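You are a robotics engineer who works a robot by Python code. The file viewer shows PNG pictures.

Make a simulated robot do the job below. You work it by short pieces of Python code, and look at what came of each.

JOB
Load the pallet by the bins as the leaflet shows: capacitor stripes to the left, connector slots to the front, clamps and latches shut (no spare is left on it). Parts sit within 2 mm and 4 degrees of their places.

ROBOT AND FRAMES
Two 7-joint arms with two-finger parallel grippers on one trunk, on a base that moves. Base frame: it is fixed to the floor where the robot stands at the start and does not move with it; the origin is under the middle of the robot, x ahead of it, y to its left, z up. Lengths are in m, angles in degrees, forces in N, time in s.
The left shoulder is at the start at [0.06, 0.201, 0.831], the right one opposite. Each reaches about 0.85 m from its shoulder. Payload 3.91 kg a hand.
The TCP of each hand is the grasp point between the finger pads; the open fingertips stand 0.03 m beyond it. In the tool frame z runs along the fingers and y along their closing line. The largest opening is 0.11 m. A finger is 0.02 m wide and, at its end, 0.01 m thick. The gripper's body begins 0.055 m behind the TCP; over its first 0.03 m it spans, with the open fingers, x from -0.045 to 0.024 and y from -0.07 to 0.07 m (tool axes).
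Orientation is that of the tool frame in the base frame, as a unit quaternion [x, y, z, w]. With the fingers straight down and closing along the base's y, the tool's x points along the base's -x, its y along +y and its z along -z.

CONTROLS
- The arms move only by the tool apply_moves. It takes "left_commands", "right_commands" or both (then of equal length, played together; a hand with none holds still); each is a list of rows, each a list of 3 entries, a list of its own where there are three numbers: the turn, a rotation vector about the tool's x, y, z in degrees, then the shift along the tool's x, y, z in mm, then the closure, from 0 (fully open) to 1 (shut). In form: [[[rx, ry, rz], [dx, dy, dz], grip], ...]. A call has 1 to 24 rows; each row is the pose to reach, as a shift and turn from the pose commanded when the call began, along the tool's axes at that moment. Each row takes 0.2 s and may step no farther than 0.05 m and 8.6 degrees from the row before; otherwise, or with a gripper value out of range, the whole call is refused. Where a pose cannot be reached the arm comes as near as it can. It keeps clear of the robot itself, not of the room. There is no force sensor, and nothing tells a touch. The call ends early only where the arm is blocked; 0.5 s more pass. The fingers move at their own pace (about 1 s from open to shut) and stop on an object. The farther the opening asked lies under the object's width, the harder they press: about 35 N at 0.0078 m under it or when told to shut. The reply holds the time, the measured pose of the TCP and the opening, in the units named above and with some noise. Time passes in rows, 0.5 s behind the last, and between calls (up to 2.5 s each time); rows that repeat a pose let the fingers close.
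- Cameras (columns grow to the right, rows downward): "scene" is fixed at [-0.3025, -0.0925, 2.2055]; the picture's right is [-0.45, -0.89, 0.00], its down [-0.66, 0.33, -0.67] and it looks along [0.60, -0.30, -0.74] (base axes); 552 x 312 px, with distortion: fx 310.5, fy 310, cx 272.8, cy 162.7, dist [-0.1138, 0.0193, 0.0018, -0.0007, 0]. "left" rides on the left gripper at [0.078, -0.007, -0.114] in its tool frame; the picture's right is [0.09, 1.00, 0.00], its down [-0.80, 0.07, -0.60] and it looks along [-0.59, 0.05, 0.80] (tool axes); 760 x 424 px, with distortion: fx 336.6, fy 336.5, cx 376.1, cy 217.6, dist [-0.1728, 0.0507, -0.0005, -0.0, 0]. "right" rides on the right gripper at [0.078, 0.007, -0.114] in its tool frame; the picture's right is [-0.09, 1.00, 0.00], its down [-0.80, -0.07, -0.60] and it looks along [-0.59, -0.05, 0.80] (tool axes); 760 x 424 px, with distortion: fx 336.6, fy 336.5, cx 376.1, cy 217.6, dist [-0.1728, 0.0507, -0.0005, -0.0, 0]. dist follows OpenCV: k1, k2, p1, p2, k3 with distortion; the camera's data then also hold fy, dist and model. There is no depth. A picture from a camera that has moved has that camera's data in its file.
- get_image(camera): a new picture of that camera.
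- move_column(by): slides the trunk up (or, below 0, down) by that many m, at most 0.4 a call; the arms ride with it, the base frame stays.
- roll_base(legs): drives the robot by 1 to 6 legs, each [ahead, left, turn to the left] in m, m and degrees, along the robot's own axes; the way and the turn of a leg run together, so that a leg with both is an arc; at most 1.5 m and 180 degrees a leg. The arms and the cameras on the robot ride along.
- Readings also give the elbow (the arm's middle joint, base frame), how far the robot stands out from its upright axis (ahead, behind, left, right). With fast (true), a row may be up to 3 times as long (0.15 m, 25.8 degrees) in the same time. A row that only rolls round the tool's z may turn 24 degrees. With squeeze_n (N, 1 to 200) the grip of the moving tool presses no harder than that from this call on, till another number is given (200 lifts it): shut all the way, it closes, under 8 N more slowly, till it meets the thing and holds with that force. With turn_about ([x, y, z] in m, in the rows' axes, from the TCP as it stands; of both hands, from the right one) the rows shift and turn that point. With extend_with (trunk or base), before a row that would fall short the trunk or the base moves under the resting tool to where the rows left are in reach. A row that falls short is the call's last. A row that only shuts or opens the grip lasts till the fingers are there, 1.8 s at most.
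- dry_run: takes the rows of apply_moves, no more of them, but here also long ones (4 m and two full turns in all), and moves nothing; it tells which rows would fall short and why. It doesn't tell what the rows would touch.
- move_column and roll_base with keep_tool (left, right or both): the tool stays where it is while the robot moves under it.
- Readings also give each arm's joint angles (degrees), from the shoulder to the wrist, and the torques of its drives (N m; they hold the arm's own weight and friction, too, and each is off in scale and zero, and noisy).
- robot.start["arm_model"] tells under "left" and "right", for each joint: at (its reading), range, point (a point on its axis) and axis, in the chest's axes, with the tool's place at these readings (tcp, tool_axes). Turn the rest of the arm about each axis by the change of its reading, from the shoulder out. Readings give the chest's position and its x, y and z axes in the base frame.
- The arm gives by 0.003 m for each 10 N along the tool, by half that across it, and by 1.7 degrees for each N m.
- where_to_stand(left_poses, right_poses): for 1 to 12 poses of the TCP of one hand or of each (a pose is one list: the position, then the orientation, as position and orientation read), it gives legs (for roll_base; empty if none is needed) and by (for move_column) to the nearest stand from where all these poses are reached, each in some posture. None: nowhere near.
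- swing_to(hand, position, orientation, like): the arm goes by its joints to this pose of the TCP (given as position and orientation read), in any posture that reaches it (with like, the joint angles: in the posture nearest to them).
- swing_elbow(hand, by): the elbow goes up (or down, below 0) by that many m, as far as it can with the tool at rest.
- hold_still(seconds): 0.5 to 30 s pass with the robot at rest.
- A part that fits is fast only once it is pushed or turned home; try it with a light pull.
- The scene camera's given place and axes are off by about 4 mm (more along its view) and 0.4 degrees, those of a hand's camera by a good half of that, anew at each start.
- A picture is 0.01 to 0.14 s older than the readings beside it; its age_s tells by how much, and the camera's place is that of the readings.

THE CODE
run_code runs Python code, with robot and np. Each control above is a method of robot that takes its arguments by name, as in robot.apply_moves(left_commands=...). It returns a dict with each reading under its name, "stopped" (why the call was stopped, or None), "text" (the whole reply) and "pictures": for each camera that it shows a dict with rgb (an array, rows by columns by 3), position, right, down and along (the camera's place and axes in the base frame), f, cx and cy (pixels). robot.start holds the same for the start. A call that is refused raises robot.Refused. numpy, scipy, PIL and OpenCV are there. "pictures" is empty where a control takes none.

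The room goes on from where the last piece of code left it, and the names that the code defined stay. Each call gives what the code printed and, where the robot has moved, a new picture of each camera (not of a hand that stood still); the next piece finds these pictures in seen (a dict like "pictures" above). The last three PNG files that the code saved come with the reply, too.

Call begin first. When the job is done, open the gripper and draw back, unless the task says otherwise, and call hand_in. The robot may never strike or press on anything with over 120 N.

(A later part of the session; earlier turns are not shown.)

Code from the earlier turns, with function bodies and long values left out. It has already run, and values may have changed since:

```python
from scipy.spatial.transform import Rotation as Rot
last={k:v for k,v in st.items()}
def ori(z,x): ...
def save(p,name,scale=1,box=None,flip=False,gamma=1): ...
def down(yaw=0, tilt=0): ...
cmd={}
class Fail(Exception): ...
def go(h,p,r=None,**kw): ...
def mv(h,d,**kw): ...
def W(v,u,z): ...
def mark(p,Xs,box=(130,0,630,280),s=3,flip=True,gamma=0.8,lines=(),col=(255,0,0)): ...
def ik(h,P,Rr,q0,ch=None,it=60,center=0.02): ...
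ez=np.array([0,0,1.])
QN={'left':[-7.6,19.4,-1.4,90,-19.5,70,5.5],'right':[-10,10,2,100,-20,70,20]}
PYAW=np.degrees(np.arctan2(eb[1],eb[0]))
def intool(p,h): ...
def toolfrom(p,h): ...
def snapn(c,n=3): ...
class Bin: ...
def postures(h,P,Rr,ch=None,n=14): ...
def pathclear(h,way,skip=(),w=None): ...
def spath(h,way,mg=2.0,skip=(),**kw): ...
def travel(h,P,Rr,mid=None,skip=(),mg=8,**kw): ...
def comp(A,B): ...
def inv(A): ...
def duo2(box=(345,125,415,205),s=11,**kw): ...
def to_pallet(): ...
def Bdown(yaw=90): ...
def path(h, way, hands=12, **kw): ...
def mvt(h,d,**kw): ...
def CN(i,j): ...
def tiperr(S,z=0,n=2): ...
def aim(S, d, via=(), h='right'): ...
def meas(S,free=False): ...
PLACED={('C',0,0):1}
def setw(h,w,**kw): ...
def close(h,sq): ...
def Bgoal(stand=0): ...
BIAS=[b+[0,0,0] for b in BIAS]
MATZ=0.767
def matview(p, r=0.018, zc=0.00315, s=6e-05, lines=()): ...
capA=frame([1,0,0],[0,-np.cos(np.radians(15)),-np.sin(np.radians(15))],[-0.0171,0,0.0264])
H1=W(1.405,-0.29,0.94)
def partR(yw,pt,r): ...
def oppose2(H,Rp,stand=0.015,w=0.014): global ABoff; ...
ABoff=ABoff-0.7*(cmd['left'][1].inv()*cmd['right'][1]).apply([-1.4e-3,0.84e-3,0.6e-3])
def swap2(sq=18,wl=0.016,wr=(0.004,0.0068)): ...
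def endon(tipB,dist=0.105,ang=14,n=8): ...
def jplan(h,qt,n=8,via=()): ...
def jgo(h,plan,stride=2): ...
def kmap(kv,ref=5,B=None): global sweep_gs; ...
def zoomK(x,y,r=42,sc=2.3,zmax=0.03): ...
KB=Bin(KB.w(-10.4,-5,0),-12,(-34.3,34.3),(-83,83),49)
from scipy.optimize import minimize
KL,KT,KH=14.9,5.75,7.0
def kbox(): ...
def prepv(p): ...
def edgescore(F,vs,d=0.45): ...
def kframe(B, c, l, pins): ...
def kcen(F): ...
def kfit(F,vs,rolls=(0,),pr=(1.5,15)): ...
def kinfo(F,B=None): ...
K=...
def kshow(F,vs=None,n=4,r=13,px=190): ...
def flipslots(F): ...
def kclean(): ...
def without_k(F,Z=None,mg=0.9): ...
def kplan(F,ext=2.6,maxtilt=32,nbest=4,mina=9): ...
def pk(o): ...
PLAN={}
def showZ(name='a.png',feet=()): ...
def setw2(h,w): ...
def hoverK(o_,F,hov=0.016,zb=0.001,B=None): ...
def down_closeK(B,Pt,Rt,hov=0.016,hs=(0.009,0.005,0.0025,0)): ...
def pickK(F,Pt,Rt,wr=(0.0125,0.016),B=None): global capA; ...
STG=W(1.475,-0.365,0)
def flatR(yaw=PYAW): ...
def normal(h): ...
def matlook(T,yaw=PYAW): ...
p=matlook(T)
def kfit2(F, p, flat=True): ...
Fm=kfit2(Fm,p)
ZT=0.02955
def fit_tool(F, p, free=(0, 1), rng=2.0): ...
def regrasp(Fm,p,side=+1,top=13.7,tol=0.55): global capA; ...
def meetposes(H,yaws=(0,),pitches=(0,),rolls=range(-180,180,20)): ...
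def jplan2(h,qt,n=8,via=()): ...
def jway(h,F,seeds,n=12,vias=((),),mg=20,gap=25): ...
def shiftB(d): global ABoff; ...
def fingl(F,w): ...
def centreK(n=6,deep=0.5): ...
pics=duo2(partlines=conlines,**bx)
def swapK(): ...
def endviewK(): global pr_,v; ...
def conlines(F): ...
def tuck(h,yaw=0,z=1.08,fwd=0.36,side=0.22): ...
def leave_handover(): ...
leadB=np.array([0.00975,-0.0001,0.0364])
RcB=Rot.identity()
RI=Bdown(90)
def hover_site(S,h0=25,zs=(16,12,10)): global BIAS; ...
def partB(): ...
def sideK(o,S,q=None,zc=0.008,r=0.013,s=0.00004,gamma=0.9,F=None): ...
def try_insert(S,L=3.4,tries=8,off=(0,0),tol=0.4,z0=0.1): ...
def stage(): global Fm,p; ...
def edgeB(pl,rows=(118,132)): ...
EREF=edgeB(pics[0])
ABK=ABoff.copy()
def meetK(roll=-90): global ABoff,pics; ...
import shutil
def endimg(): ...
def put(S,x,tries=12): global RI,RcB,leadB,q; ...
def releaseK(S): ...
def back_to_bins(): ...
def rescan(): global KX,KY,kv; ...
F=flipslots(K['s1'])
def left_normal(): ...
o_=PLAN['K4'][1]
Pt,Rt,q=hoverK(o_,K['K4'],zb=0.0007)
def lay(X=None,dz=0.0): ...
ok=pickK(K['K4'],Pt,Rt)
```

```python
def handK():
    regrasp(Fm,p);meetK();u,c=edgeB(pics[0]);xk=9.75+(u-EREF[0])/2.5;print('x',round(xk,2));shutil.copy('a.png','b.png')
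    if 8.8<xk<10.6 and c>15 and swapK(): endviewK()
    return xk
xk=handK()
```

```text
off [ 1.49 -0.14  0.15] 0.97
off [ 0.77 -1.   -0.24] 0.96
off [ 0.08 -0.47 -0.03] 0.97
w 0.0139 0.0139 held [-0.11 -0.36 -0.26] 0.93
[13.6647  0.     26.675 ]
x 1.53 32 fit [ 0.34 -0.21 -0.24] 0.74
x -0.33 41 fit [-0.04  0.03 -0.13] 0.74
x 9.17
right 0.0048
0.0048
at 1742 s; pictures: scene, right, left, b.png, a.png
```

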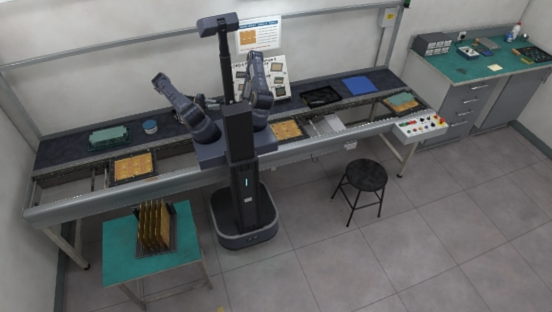

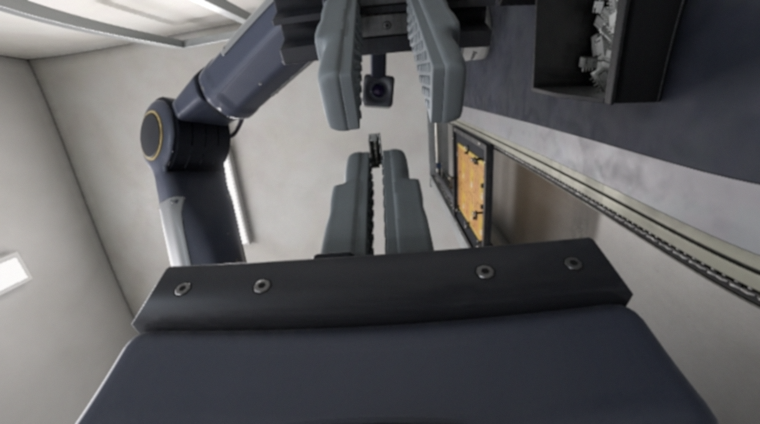

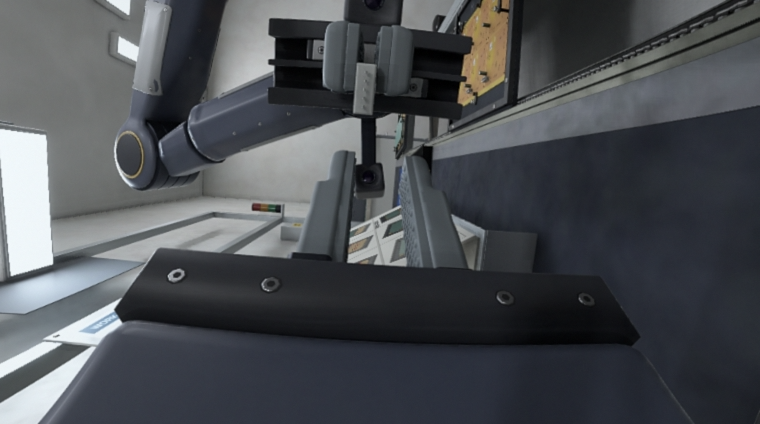

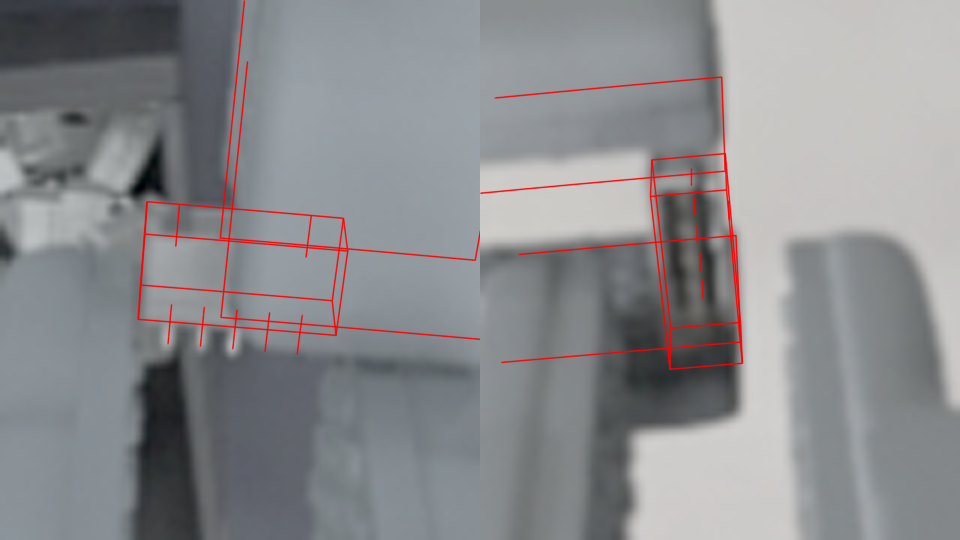

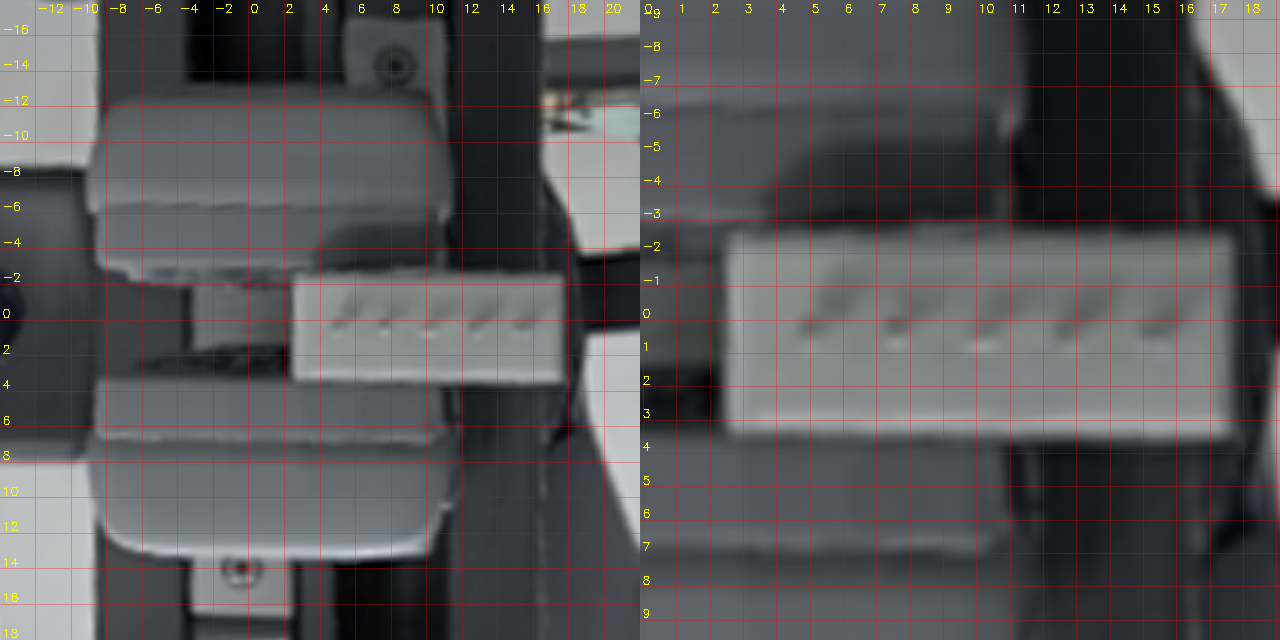

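```python
def hover_site(S,h0=25,zs=(16,12,10),dx=0):
    global BIAS
    P=S+h0*1e-3*ez-RI.apply(leadB);travel('right',P+[0,0,0.05],RI);spath('right',[(P,RI)],step=0.02)
    e,Rm,q=tiperr(S);er=RI*Rm.inv();print('arrive',e.round(2),er.as_rotvec(degrees=True).round(2),q['nreg'])
    p0,r0=cmd['right'];r1=er*r0;go('right',p0+r0.apply(leadB)-r1.apply(leadB),r1,free=False,chk=False)
    BIAS=[];e,Rm,q=meas(S,True)
    for z in zs:
        aim(S,[dx,0,z]);e,Rm,q=meas(S,True)
    print(e.round(2),(Rm*RI.inv()).as_rotvec(degrees=True).round(2),q['nreg'])
    return q
def try_insert(S,L=3.4,tries=8,off=(0,0),tol=0.4,z0=0.1):
    o=np.array([*off,0.])
    for t in range(tries):
        for k in range(5):
            aim(S,o+[0,0,z0+1.2],via=[o+[-0.4,0,z0+2.8]]);e,Rm,q=meas(S,True)
            if np.hypot(*(e-o)[:2])<tol and e[2]>z0+0.1: break
        aim(S,o+[0,0,z0-1.5]);e,Rm,q=meas(S);print('down',e.round(2),(Rm*RI.inv()).as_rotvec(degrees=True).round(2))
        if e[2]<z0-0.45:
            aim(S,o+[0,0,z0-2.8]);e,Rm,q=meas(S);print('   on',e.round(2))
            if e[2]<z0-1.5:
                aim(S,o+[0,0,z0-L-1.4]);e,Rm,q=meas(S);print('   seat',e.round(2),(Rm*RI.inv()).as_rotvec(degrees=True).round(2));return e,q
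    aim(S,o+[0,0,2]);e,Rm,q=meas(S);return None,q
def put(S,x,y=-0.1,z=36.5,yaw=0,tries=12):
    global leadB,RcB,RI,q
    leadB=np.array([x+0.08,y,z])*1e-3;RcB=Rot.from_euler('z',yaw,degrees=True);RI=Bdown(90)*RcB.inv()
    leave_handover();print(last['right_width']);to_pallet()
    hover_site(S,zs=(16,12,9,6,3),dx=-1.2)
    aim(S,[-0.6,0.9,1.6]);aim(S,[-0.6,0.9,-1.2]);e,Rm,q=meas(S);print('touch',e.round(2));z0=float(np.clip(e[2],-0.6,1.0))
    e,q=try_insert(S,z0=z0,tries=tries)
    if e is not None and e[2]<z0-3.1: save(releaseK(S),'a.png');return True
    save(mark(q,[],box=(345,110,425,191),s=6,flip=False),'b.png');return False
S=CN(1,0);ok=put(S,9.1,y=-0.2,z=36.9,yaw=-0.3);print(ok)
```

```text
0.0048
arrive [ 0.67  1.48 23.72] [-0.02  0.09  0.07] 51
[-1.84 -0.1   2.98] [ 0.05 -0.06 -0.07] 40
touch [-1.03  0.62  0.37]
down [-0.35  0.32  0.43] [ 0.04 -0.12 -0.09]
down [ 0.27 -0.05  0.41] [ 0.02 -0.11 -0.08]
down [0.59 0.69 0.39] [ 0.09 -0.12 -0.09]
down [-0.25  0.33 -1.03] [ 0.02 -0.05 -0.09]
   on [ 0.03 -0.07 -1.63]
   seat [-0.31 -0.14 -3.1 ] [ 0.01 -0.09 -0.08]
0.0098
True
at 1780 s; pictures: scene, right, left, a.png
```

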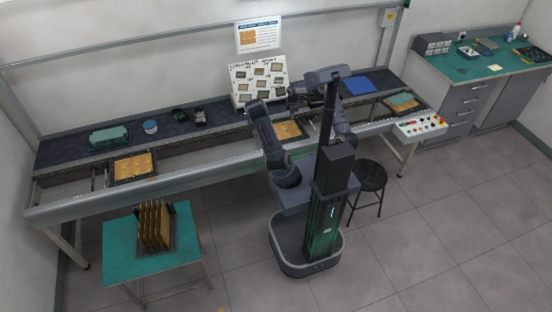

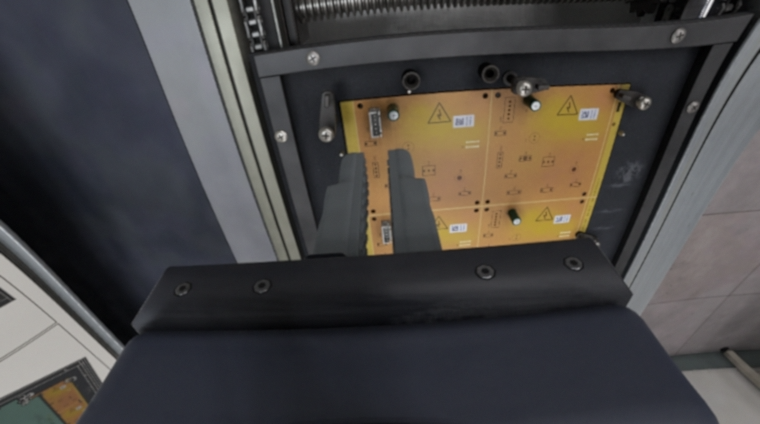

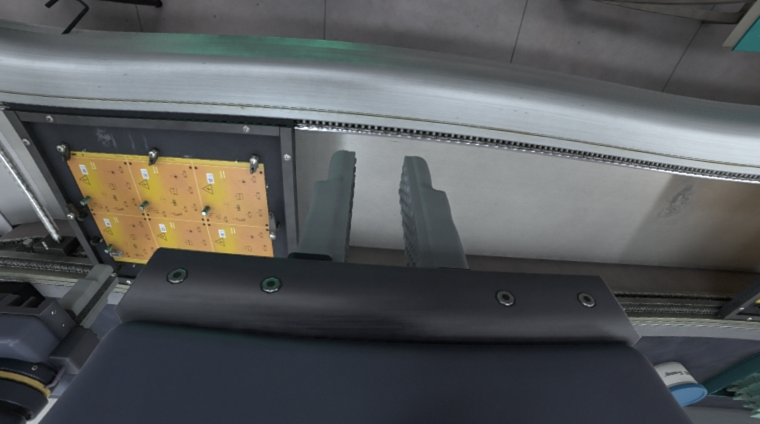

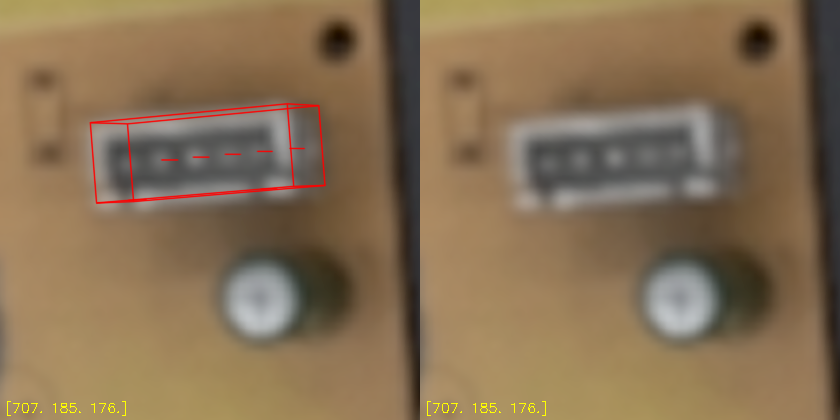

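```python
PLACED[('K',1,0)]=1
back_to_bins();rescan();K.pop('K4')
try: tuck('left')
except Fail as e: print(e);left_normal()
```

```text
15
refine tracks 113 rms 0.24 max shift 1.5
33.281922817230225
tuck [(18, 226)]
[26.4, 10.1, 36.3, 118.6, 114.4, -38.0, -118.3]
[16.2, 9.4, 24.9, 118.5, 81.2, -13.4, -85.1]
[6.8, 8.9, 14.6, 118.7, 48.8, 10.4, -52.7]
[-1.7, 8.6, 5.2, 118.3, 11.9, 34.3, -15.8]
[-9.3, 8.2, -3.1, 118.0, -22.8, 58.1, 19.1]
at 1837 s; pictures: scene, right, left, a.png, b.png
```

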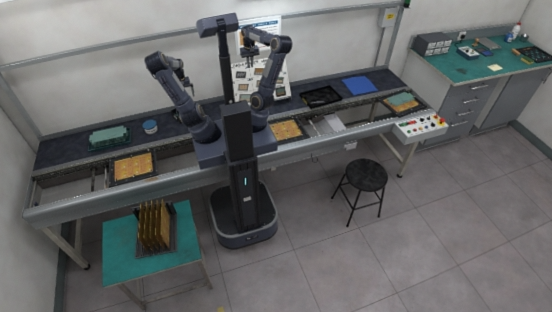

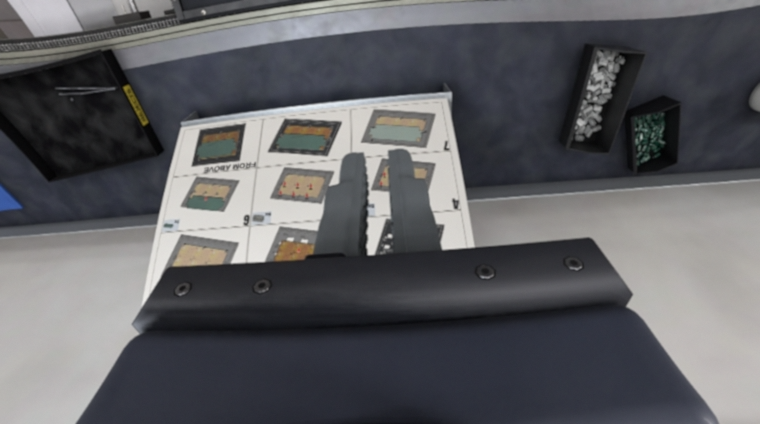

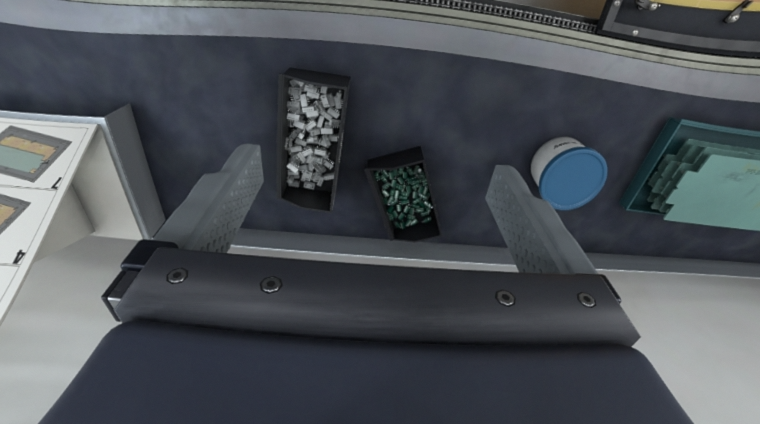

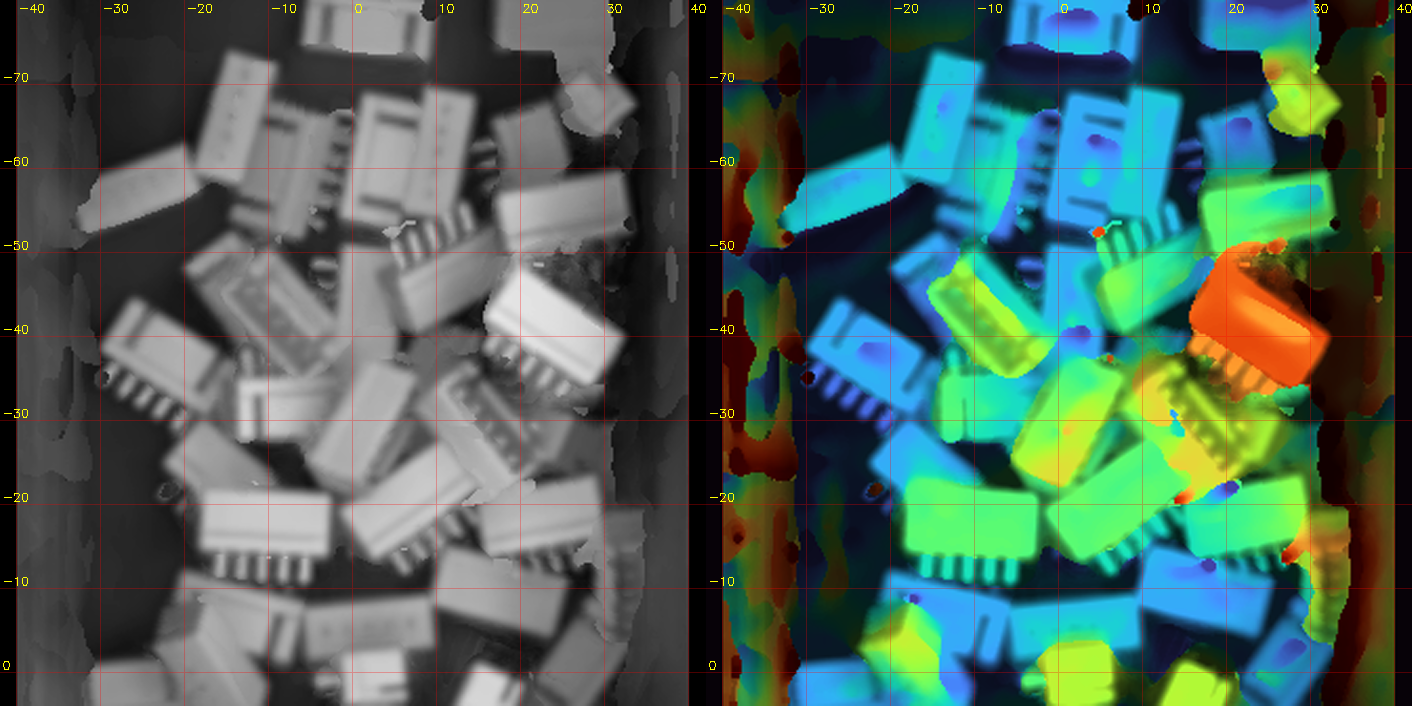

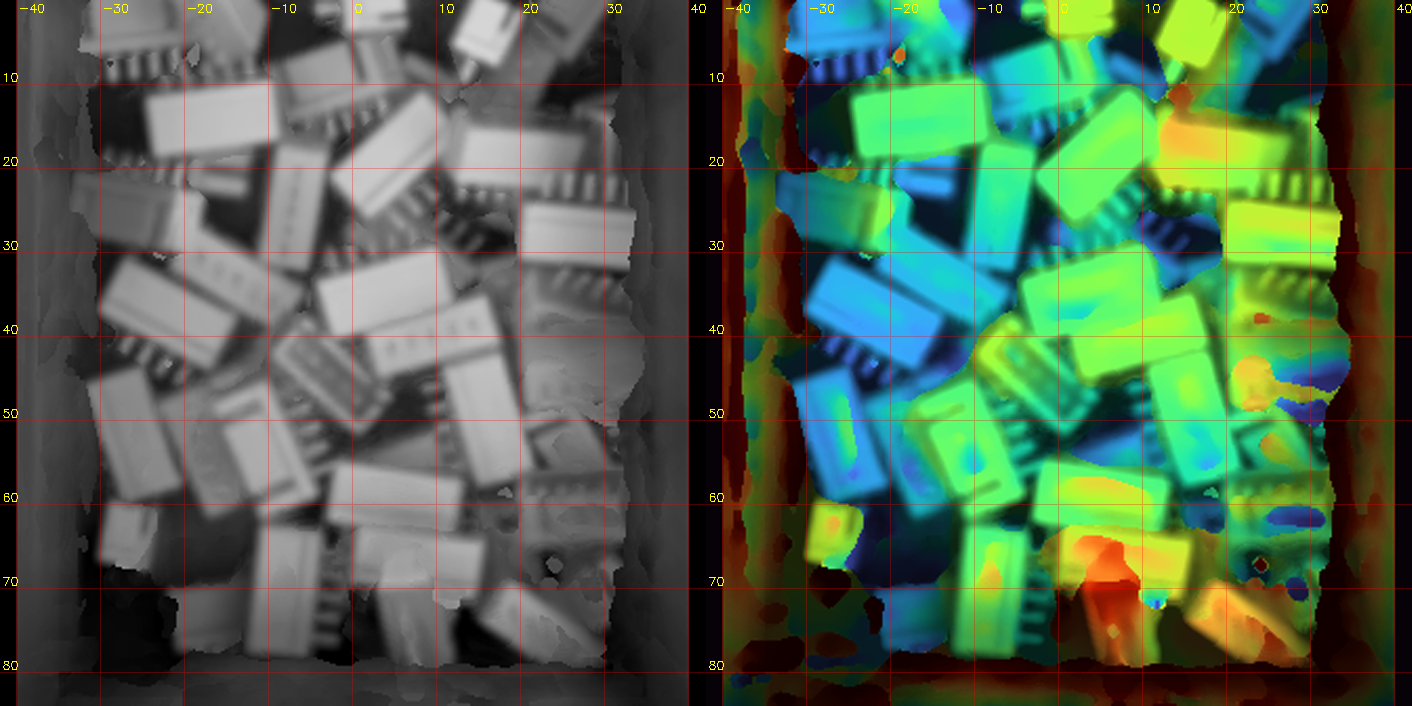

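```python
K.pop('k');K.pop('K1')
K['N5']=kframe(KB,(10,40,12.5),(0.96,-0.28,0),(0,0,1));K['N6']=kframe(KB,(16,50,10.5),(0.27,0.96,0),(-0.96,0.27,0));K['N7']=kframe(KB,(8,66.5,17),(1,0.1,0),(0,1,0));K['N8']=kframe(KB,(-8,70.5,11),(-0.07,1,0),(1,0.07,0))
for k in('K5','K6','N2','N4'):
    if K[k][1].apply([0,1,0])[2]>0: K[k]=flipslots(K[k])
K['q']=flipslots(K['q']) if K['q'][1].apply([0,1,0])[2]<0 else K['q']
for k in K:
    K[k],s=kfit(K[k],KB.vs,rolls=(0,) if k not in('N3','N7') else(-30,0,30));PLAN[k]=kplan(K[k],maxtilt=36,nbest=12,mina=8);print(k,round(s,2),kinfo(K[k]))
    for o_ in PLAN[k][:4:2]: print('   ',pk(o_))
```

```text
l 0.63 c [-8.3, -41.9, 12.3] len [0.64, 0.77, 0.09] slots [-0.63, 0.58, -0.52] pins [0.45, -0.27, -0.85]
s1 0.74 c [2.5, 1.4, 9.2] len [-0.01, 0.1, -1.0] slots [0.03, 0.99, 0.1] pins [-1.0, 0.03, 0.01]
    {'cost': 1.1, 'ax': 'T', 'w': 8.3, 'area': 17.5, 'dep': -0.4, 'pen': 0.0, 'pen2': 0.0, 'wc': 20.0, 'tilt': 6.0, 'dx': -6.0, 'dz': -5.0, 'yaw': 92.0}
    {'cost': 1.1, 'ax': 'T', 'w': 8.3, 'area': 17.5, 'dep': -1.4, 'pen': 0.0, 'pen2': 0.0, 'wc': 21.0, 'tilt': 6.0, 'dx': -5.0, 'dz': -5.0, 'yaw': 92.0}
s2 0.83 c [16.0, 3.5, 10.2] len [-0.01, -0.0, 1.0] slots [-0.89, -0.46, -0.01] pins [-0.46, 0.89, -0.0]
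K5 0.88 c [-10.1, -17.6, 10.7] len [-1.0, -0.04, -0.01] slots [0.01, 0.01, -1.0] pins [-0.04, 1.0, 0.01]
K6 0.78 c [5.3, 18.4, 11.6] len [-0.73, 0.68, 0.02] slots [-0.01, 0.02, -1.0] pins [0.68, 0.73, 0.0]
u 0.68 c [0.9, -29.4, 14.0] len [0.44, -0.88, -0.19] slots [0.08, -0.17, 0.98] pins [0.89, 0.45, 0.0]
    {'cost': 21.2, 'ax': 'L', 'w': 17.5, 'area': 10.0, 'dep': -13.0, 'pen': 1.2, 'pen2': 2.2, 'wc': 4.9, 'tilt': 23.0, 'dx': 8.0, 'dz': -1.0, 'yaw': -121.0}
m 0.72 c [15.3, -28.8, 14.8] len [0.63, 0.77, -0.02] slots [-0.62, 0.52, 0.59] pins [-0.46, 0.36, -0.81]
q 0.82 c [-10.4, 53.6, 11.4] len [-0.38, -0.92, -0.09] slots [0.02, -0.1, 0.99] pins [0.92, -0.38, -0.06]
p 0.85 c [-6.6, 23.3, 7.3] len [0.18, -0.93, 0.33] slots [-0.98, -0.21, -0.05] pins [-0.12, 0.32, 0.94]
i 0.76 c [19.0, 17.7, 13.5] len [0.91, 0.1, -0.39] slots [0.33, 0.39, 0.86] pins [-0.24, 0.91, -0.33]
N1 0.85 c [-16.8, 14.0, 10.7] len [0.98, -0.15, -0.11] slots [-0.12, -0.04, -0.99] pins [-0.15, -0.99, 0.05]
N2 0.77 c [6.5, -20.0, 10.3] len [-0.82, 0.58, 0.01] slots [0.06, 0.11, -0.99] pins [0.58, 0.81, 0.12]
s4 0.85 c [-26.2, 63.7, 10.2] len [0.01, -0.02, 1.0] slots [-0.99, -0.12, 0.01] pins [-0.12, 0.99, 0.03]
N3 0.63 c [-16.8, -0.6, 9.9] len [0.48, 0.74, -0.47] slots [0.82, -0.19, 0.54] pins [-0.3, 0.65, 0.7]
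N4 0.72 c [3.9, 34.3, 10.5] len [0.96, -0.26, -0.06] slots [-0.09, -0.11, -0.99] pins [-0.25, -0.96, 0.13]
N5 0.69 c [9.6, 40.2, 11.6] len [0.95, -0.32, 0.01] slots [-0.32, -0.95, -0.02] pins [-0.02, -0.02, 1.0]
    {'cost': -4.6, 'ax': 'T', 'w': 8.3, 'area': 9.0, 'dep': 6.3, 'pen': 0.0, 'pen2': 1.0, 'wc': 6.4, 'tilt': 10.0, 'dx': 3.0, 'dz': -3.0, 'yaw': -72.0}
    {'cost': -3.1, 'ax': 'T', 'w': 8.3, 'area': 9.0, 'dep': 6.3, 'pen': 0.3, 'pen2': 1.3, 'wc': 5.5, 'tilt': 10.0, 'dx': 2.0, 'dz': -3.0, 'yaw': -72.0}
N6 0.84 c [16.2, 50.0, 10.4] len [0.29, 0.95, -0.07] slots [-0.0, 0.08, 1.0] pins [-0.96, 0.29, -0.03]
N7 0.73 c [7.7, 67.4, 16.0] len [0.99, 0.11, 0.0] slots [0.02, -0.18, 0.98] pins [-0.11, 0.98, 0.19]
    {'cost': 4.0, 'ax': 'L', 'w': 17.5, 'area': 16.0, 'dep': -15.9, 'pen': 0.1, 'pen2': 1.1, 'wc': 2.4, 'tilt': 10.0, 'dx': 10.0, 'dz': 2.0, 'yaw': 174.0}
    {'cost': 5.4, 'ax': 'L', 'w': 17.5, 'area': 12.8, 'dep': -15.6, 'pen': 0.0, 'pen2': 0.0, 'wc': 2.5, 'tilt': 10.0, 'dx': 10.0, 'dz': 1.0, 'yaw': 174.0}
N8 0.9 c [-8.0, 70.3, 11.2] len [-0.11, 0.99, -0.02] slots [0.01, -0.02, -1.0] pins [0.99, 0.11, 0.0]
at 1837 s; pictures: none, as the robot has not moved
```

```python
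o_=PLAN['s1'][0];o_['w']=9.0;print(pk(o_))
Pt,Rt,q=hoverK(o_,K['s1'],zb=0.0004);print(last['left_joint angles'])
```

```text
{'cost': 1.1, 'ax': 'T', 'w': 9.0, 'area': 17.5, 'dep': -0.4, 'pen': 0.0, 'pen2': 0.0, 'wc': 20.0, 'tilt': 6.0, 'dx': -6.0, 'dz': -5.0, 'yaw': 92.0}
w 0.0083
  servo3 [-1.28 -0.85 -0.24] 136
  servo3 [-0.31  1.06 -0.25] 107
  servo3 [-0.13 -0.35  0.07] 110
[-11.9, 60.8, -13.3, 94.6, -15.0, 33.8, 106.1]
at 1848 s; pictures: scene, left, a.png
```

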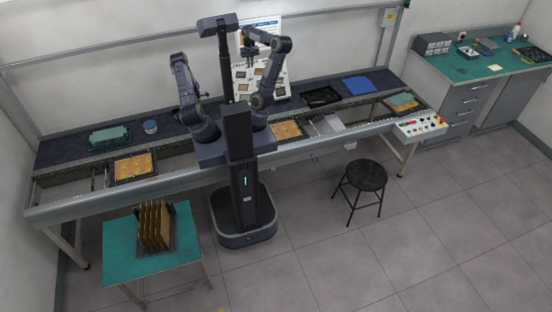

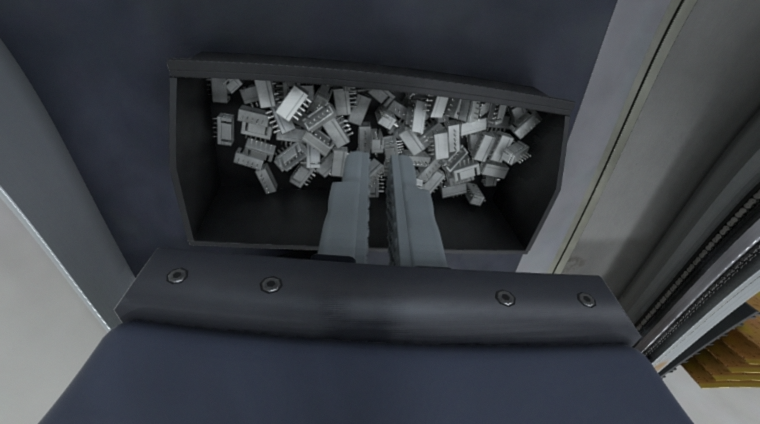

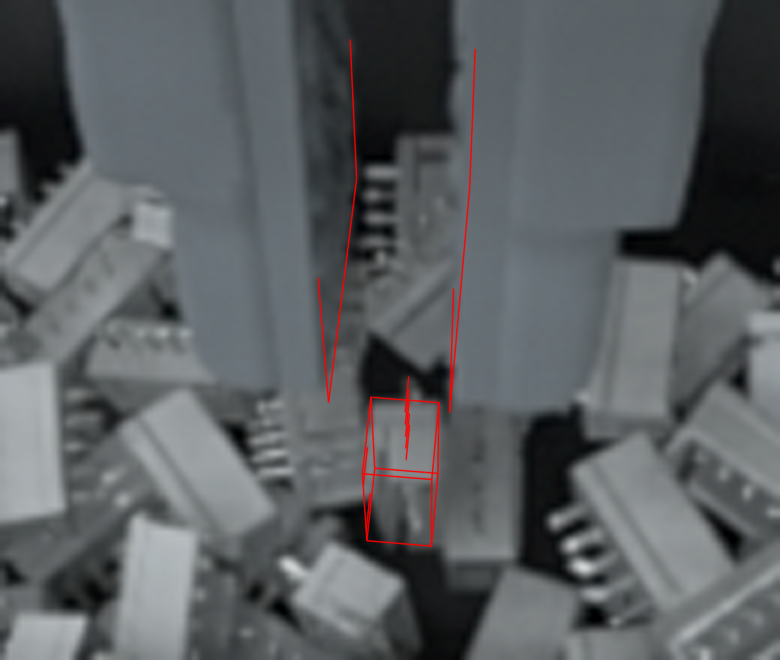

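```python
def standR(yaw=PYAW):
    R0=down(yaw,0);y=(R0*capA[1]).apply([1,0,0]);t=ez*np.sign(y[2]);rv=np.cross(y,t);n=np.linalg.norm(rv)
    return R0 if n<1e-6 else Rot.from_rotvec(rv/n*np.arccos(np.clip(y@t,-1,1)))*R0
def stand():
    global Fm,p
    mv('left',[0,0,0.05])
    if not normal('left'): tuck('left')
    Rr=standR();T=np.r_[STG[:2],MATZ+KL/2e3];P=T-Rr.apply(kcen(capA))
    travel('left',P+[0,0,0.06],Rr,mid=[*P[:2],0.92]);print(last['left_width'])
    path('left',[(P+[0,0,0.006],Rr)],step=0.015);path('left',[(P-[0,0,0.0004],Rr)],step=0.002,free=False)
    Fm=comp((P,Rr),capA);setw('left',0.014,squeeze_n=30);mv('left',[0,0,0.012],step=0.004,free=False)
    p=matlook(T+[0,0,0.002]);prepv(p);c0=kcen(Fm);R0=Fm[1]
    def mk(x):
        R=Rot.from_euler('z',x[2]*0.1)*R0;return c0+np.r_[x[:2],0]*1e-3-R.apply([0,0,KH/2e3]),R
    x=max([np.array([a,b,c]) for a in np.arange(-4,4.1,1) for b in np.arange(-4,4.1,1) for c in(-1,0,1)],key=lambda x:edgescore(mk(x),[p],0.9))
    for d in(0.9,0.45): x=minimize(lambda x:-edgescore(mk(x),[p],d),x,method='Nelder-Mead',options=dict(initial_simplex=x+np.vstack([np.zeros(3),np.eye(3)*d]),xatol=0.02,fatol=2e-4)).x
    Fm=mk(x);print('fit',x.round(2),round(edgescore(Fm,[p]),2))
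    save(np.hstack([mark(p,[],box=(355,115,405,180),s=9,gamma=0.8,lines=L) for L in(conlines(Fm),[])]),'b.png')
print(setw2('left',0.0098))
ok=pickK(K['s1'],Pt,Rt,wr=(0.004,0.0062));print(ok,kcen(capA)*1e3,capA[1].as_matrix().round(2))
if ok: stand()
```

```text
0.0105
  servo3 [ 0.24 -0.69 -0.62] 108
  servo3 [0.9  0.19 0.18] 97
  servo3 [ 1.02  0.69 -0.08] 97
  servo3 [ 0.35 -0.31  0.24] 88
  servo3 [0.37 0.   0.8 ] 86
w 0.0052
0.0052
True [ 6.3914  0.     34.5686] [[-0.01  0.   -1.  ]
 [ 0.    1.    0.  ]
 [ 1.   -0.   -0.01]]
0.0052
fit [-0.81 -0.2   0.02] 0.96
at 1867 s; pictures: scene, left, a.png, b.png
```

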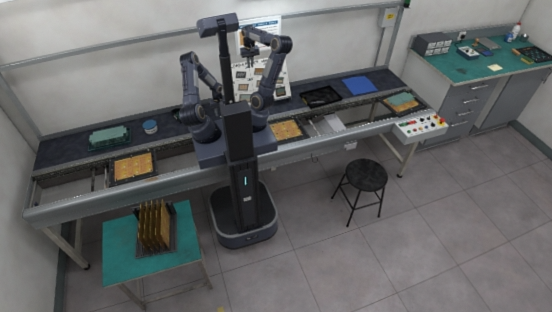

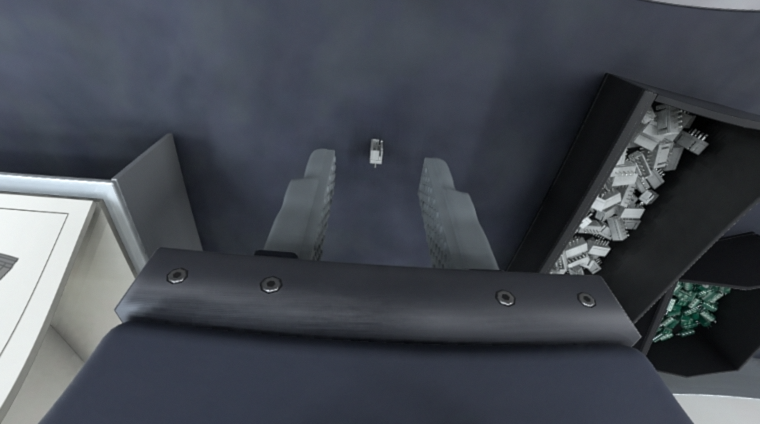

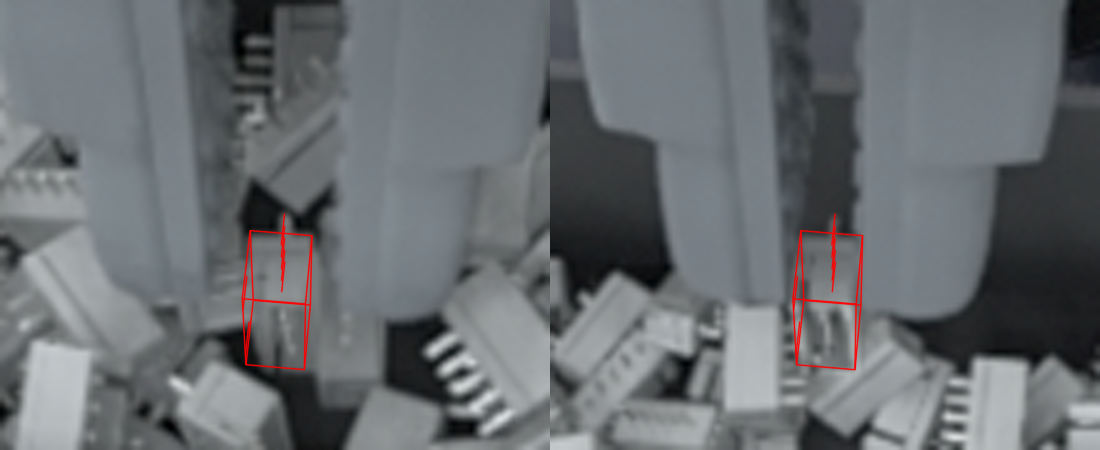

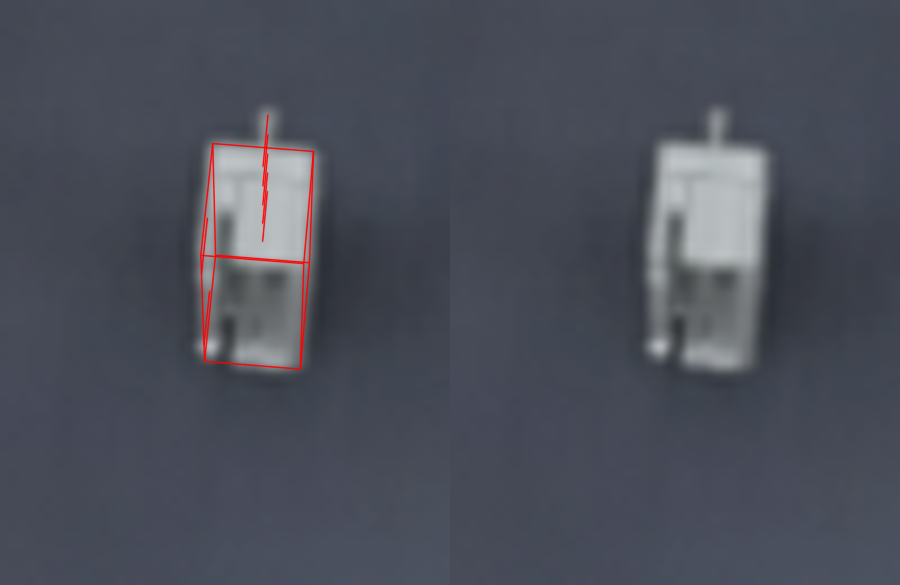

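```python
def regrasp(Fm,p,side=+1,top=13.8,tol=0.55,half=KT/2,w=0.021):
    global capA
    zt=-Fm[1].apply([0,0,1]);Rr=ori(-ez,zt*side);dP=cmd['left'][0]-toolfrom(p,'left')[0];dP[2]=0
    P=Fm[0]-Rr.apply([side*top*1e-3,0,0]);P[2]=MATZ+ZT-0.0003;P=P+dP
    FA0=(np.array([side*top*1e-3,0,ZT-half*1e-3]),Rr.inv()*Fm[1])
    travel('left',P+[0,0,0.022],Rr);setw2('left',w)
    for i in range(5):
        path('left',[(P+[0,0,0.003],Rr),(P,Rr)],step=0.004,free=False);pl=snapn('left',4);F,x,s=fit_tool(FA0,pl);print('off',x.round(2),round(s,2))
        if abs(x[0])<tol and abs(x[1])<(1.3 if half<4 else 0.8): break
        P=P+Rr.apply([x[0]*0.7e-3,x[1]*0.7e-3,0])
    A=mark(intool(pl,'left'),[],box=(350,125,410,195),s=7,gamma=0.8,lines=conlines(F))
    w=close('left',12);mv('left',[0,0,0.006],step=0.003,free=False);mv('left',[0,0,0.04],step=0.02)
    pl=snapn('left',5);F,x,s=fit_tool((FA0[0]+[x[0]*1e-3,0,0],FA0[1]),pl,rng=1);print('w',w,pl['w'],'held',x.round(2),round(s,2));capA=(np.array([F[0][0],0,F[0][2]]),FA0[1])
    save(np.hstack([A,mark(intool(pl,'left'),[],box=(350,125,410,195),s=7,gamma=0.8,lines=conlines(capA))]),'a.png');print(capA[0]*1e3)
regrasp(Fm,p,half=KL/2,w=0.014)
capB=(np.array([0.0095,0,0.0257]),Rot.identity())
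for o_ in meetposes(H1,yaws=(0,-15),pitches=(0,),rolls=(150,165,180,195,210)): print(o_)
```

```text
off [0.11 0.99 0.12] 0.96
off [ 0.17  0.93 -0.  ] 0.97
off [-0.74  0.07 -0.08] 0.98
off [-1.71 -0.11 -0.05] 0.97
off [ 1.12 -0.19 -0.05] 0.97
w 0.005 0.0051 held [ 0.05 -0.03  0.11] 0.95
[14.9729  0.     22.1   ]
(0, 0, 150, [(128, (47, [-29, 50, -20, 97, 4, 68, 103])), (47, (27, [50, 91, 50, 113, 17, 23, -105]))])
(0, 0, 165, [(148, (43, [-43, 46, -34, 109, 11, 51, 98])), (48, (24, [52, 94, 53, 113, 5, 22, -110]))])
(0, 0, 180, [(156, (31, [-55, 43, -42, 121, 15, 33, 96])), (38, (21, [55, 97, 55, 114, -7, 22, -115]))])
(0, 0, 195, [(166, (21, [-67, 45, -50, 131, 37, 14, 79])), (20, (18, [57, 100, 57, 114, -18, 22, -121]))])
(0, 0, 210, [(179, (11, [-85, 65, -65, 141, 121, 24, 10])), (18, (25, [10, 69, 6, 115, 84, 64, 147]))])
(-15, 0, 165, [(145, (44, [-43, 47, -31, 108, 5, 52, 90])), (76, (6, [44, 85, 38, 123, 92, 28, 166]))])
(-15, 0, 180, [(162, (32, [-51, 41, -37, 120, 9, 33, 87])), (76, (22, [40, 82, 34, 124, 95, 34, 150]))])
(-15, 0, 195, [(181, (20, [-58, 39, -42, 132, 27, 11, 71])), (58, (28, [34, 79, 29, 124, 97, 41, 136]))])
(-15, 0, 210, [(199, (10, [-78, 61, -66, 142, 124, 33, -14])), (39, (28, [30, 77, 25, 124, 99, 46, 121]))])
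at 1878 s; pictures: scene, left, a.png
```

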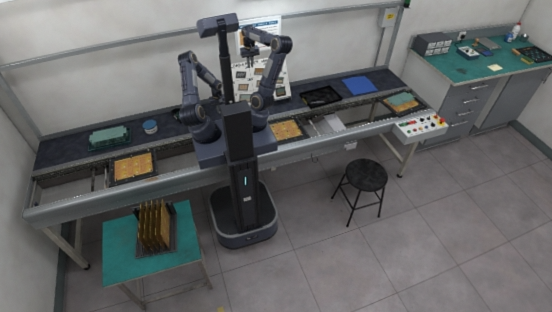

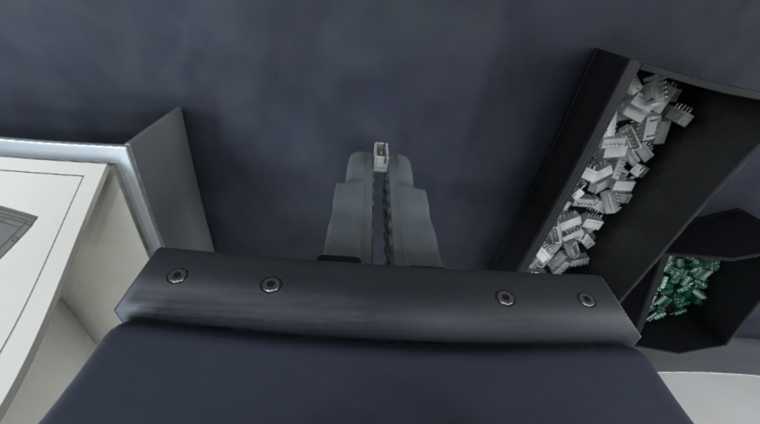

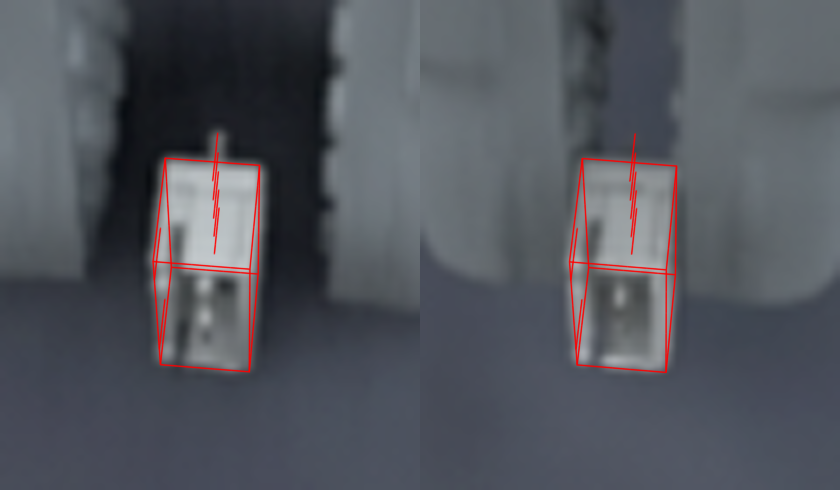

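```python
capB=(np.array([0.0095,0,0.0250]),Rot.identity())
def meetS(stand=0.010):
    global ABoff,pics
    mv('left',[0,0,0.08]);FA=comp((H1,partR(0,0,165)),inv(capA));travel('left',*FA);ABoff=ABS.copy()
    setw('right',0.013,squeeze_n=30);jway('right',Bgoal(0.05),[[52,94,53,113,5,22,-110]]);path('right',[Bgoal(stand)],hands=4,step=0.015)
ABS=ABK*0.5;meetS()
bx=dict(box=(340,110,420,200),s=8);pics=duo2(partlines=conlines,**bx);print(last['left_joint angles'],last['right_joint angles'])
```

```text
[-26.6, 41.1, -11.6, 109.4, -8.6, 50.9, 115.4] [49.3, 87.6, 47.5, 114.2, 25.7, 25.2, -128.4]
at 1890 s; pictures: scene, right, left, a.png
```

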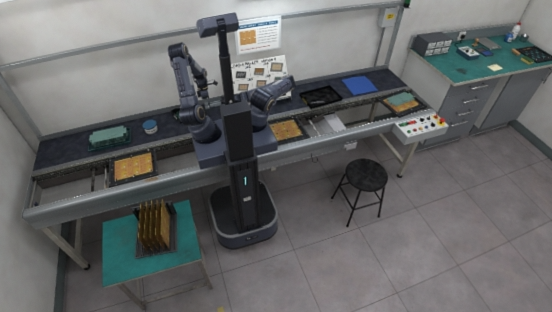

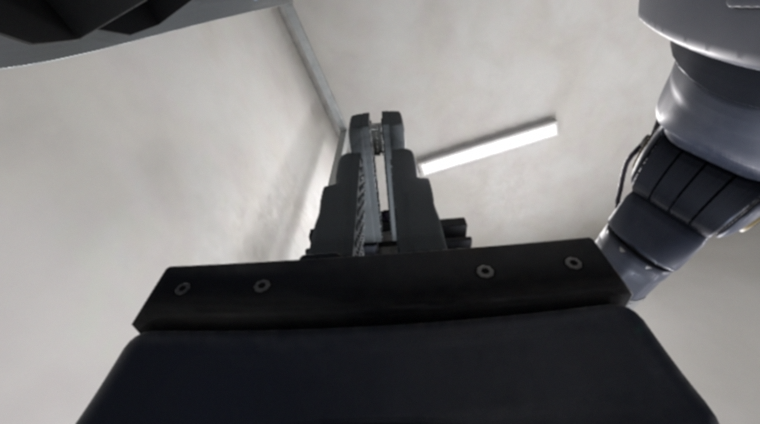

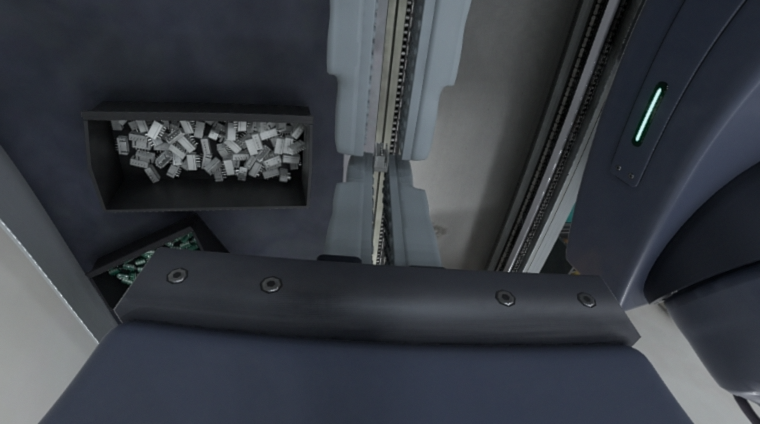

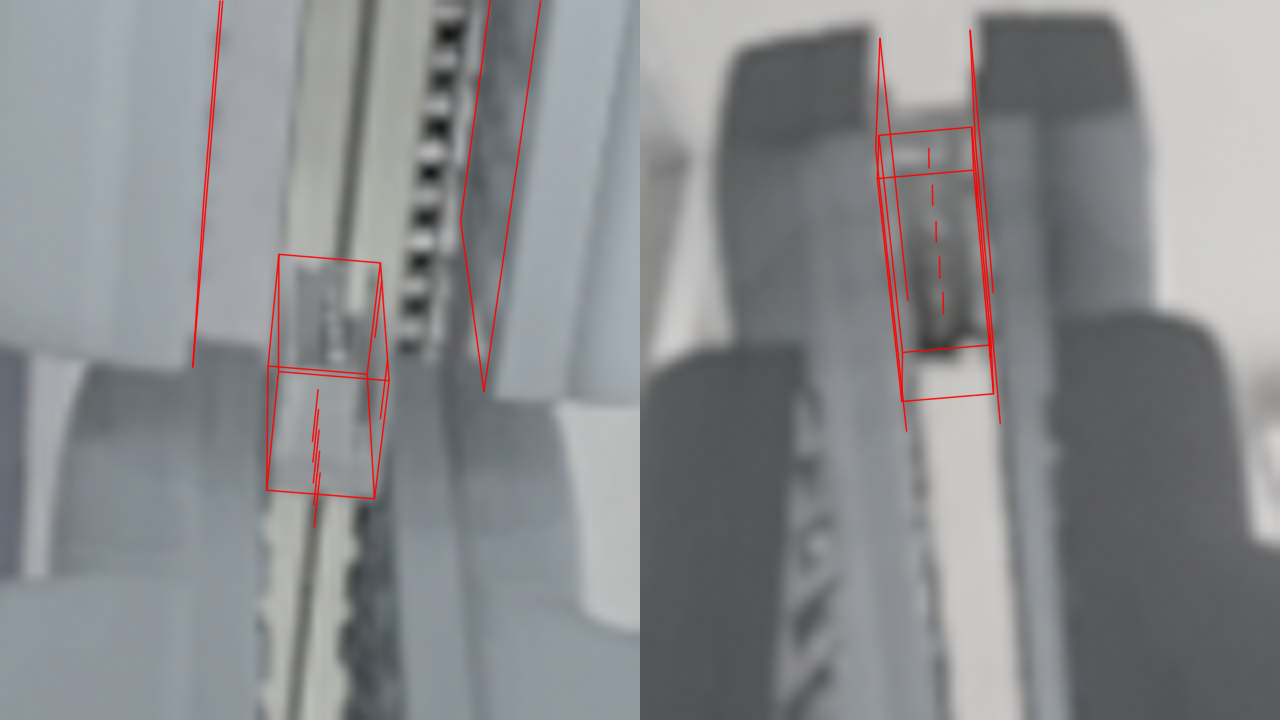

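```python
import inspect
shiftB([1.2,0,0])
path('right',[Bgoal(0.004)],hands=None,free=False,chk=False)
r_=duo2(partlines=conlines,**bx)
```

```text
at 1890 s; pictures: scene, right, a.png
```

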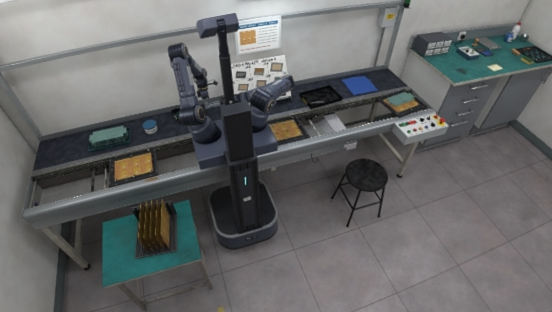

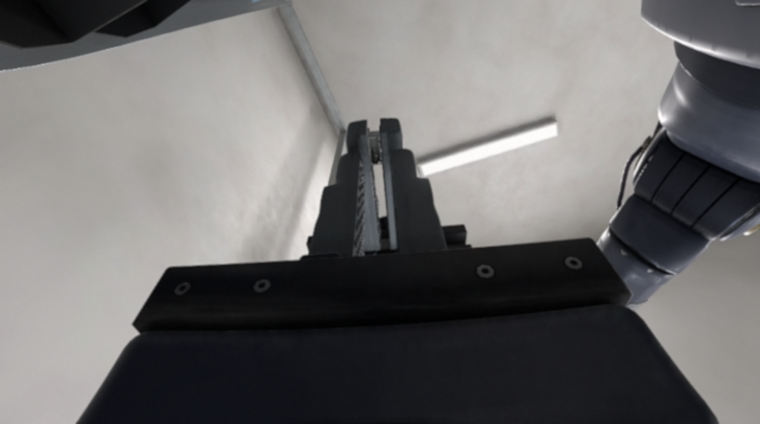

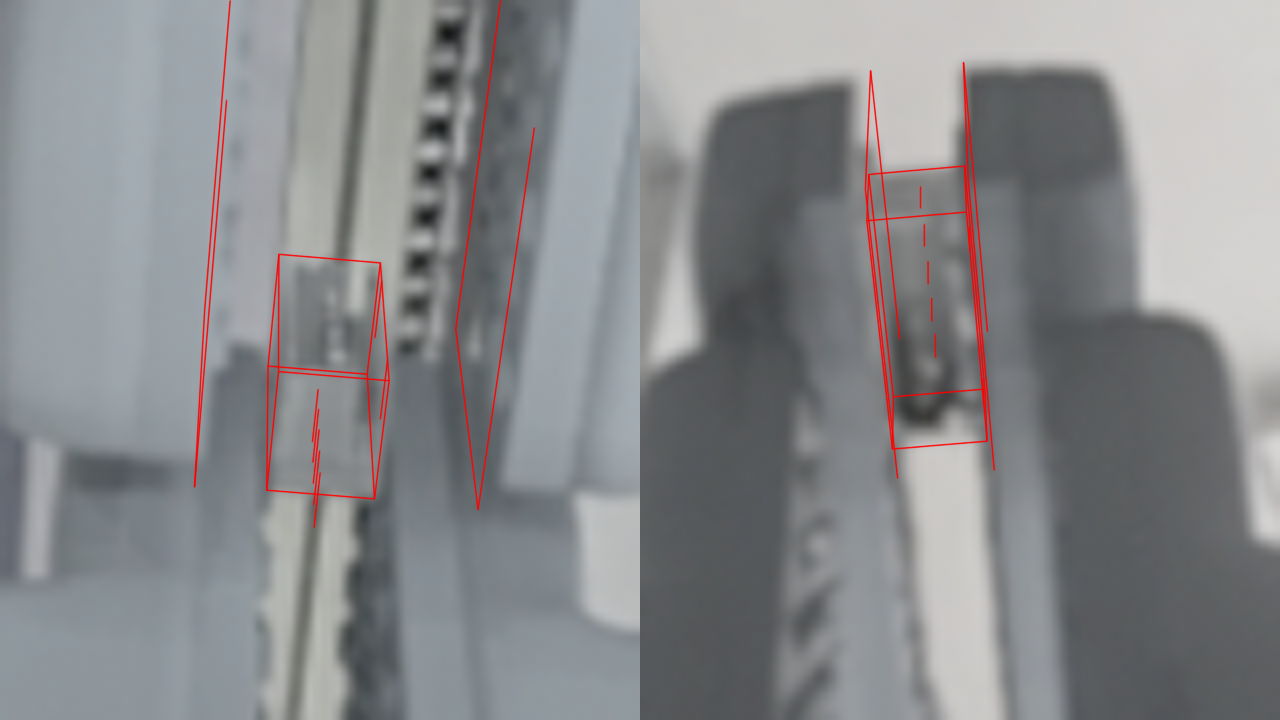

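```python
path('right',[Bgoal(-0.0003)],hands=None,free=False,chk=False,step=0.002)
r_=duo2(partlines=conlines,**bx)
print(last['left_width'],last['right_width'])
```

```text
0.0051 0.0127
at 1891 s; pictures: scene, right, a.png
```

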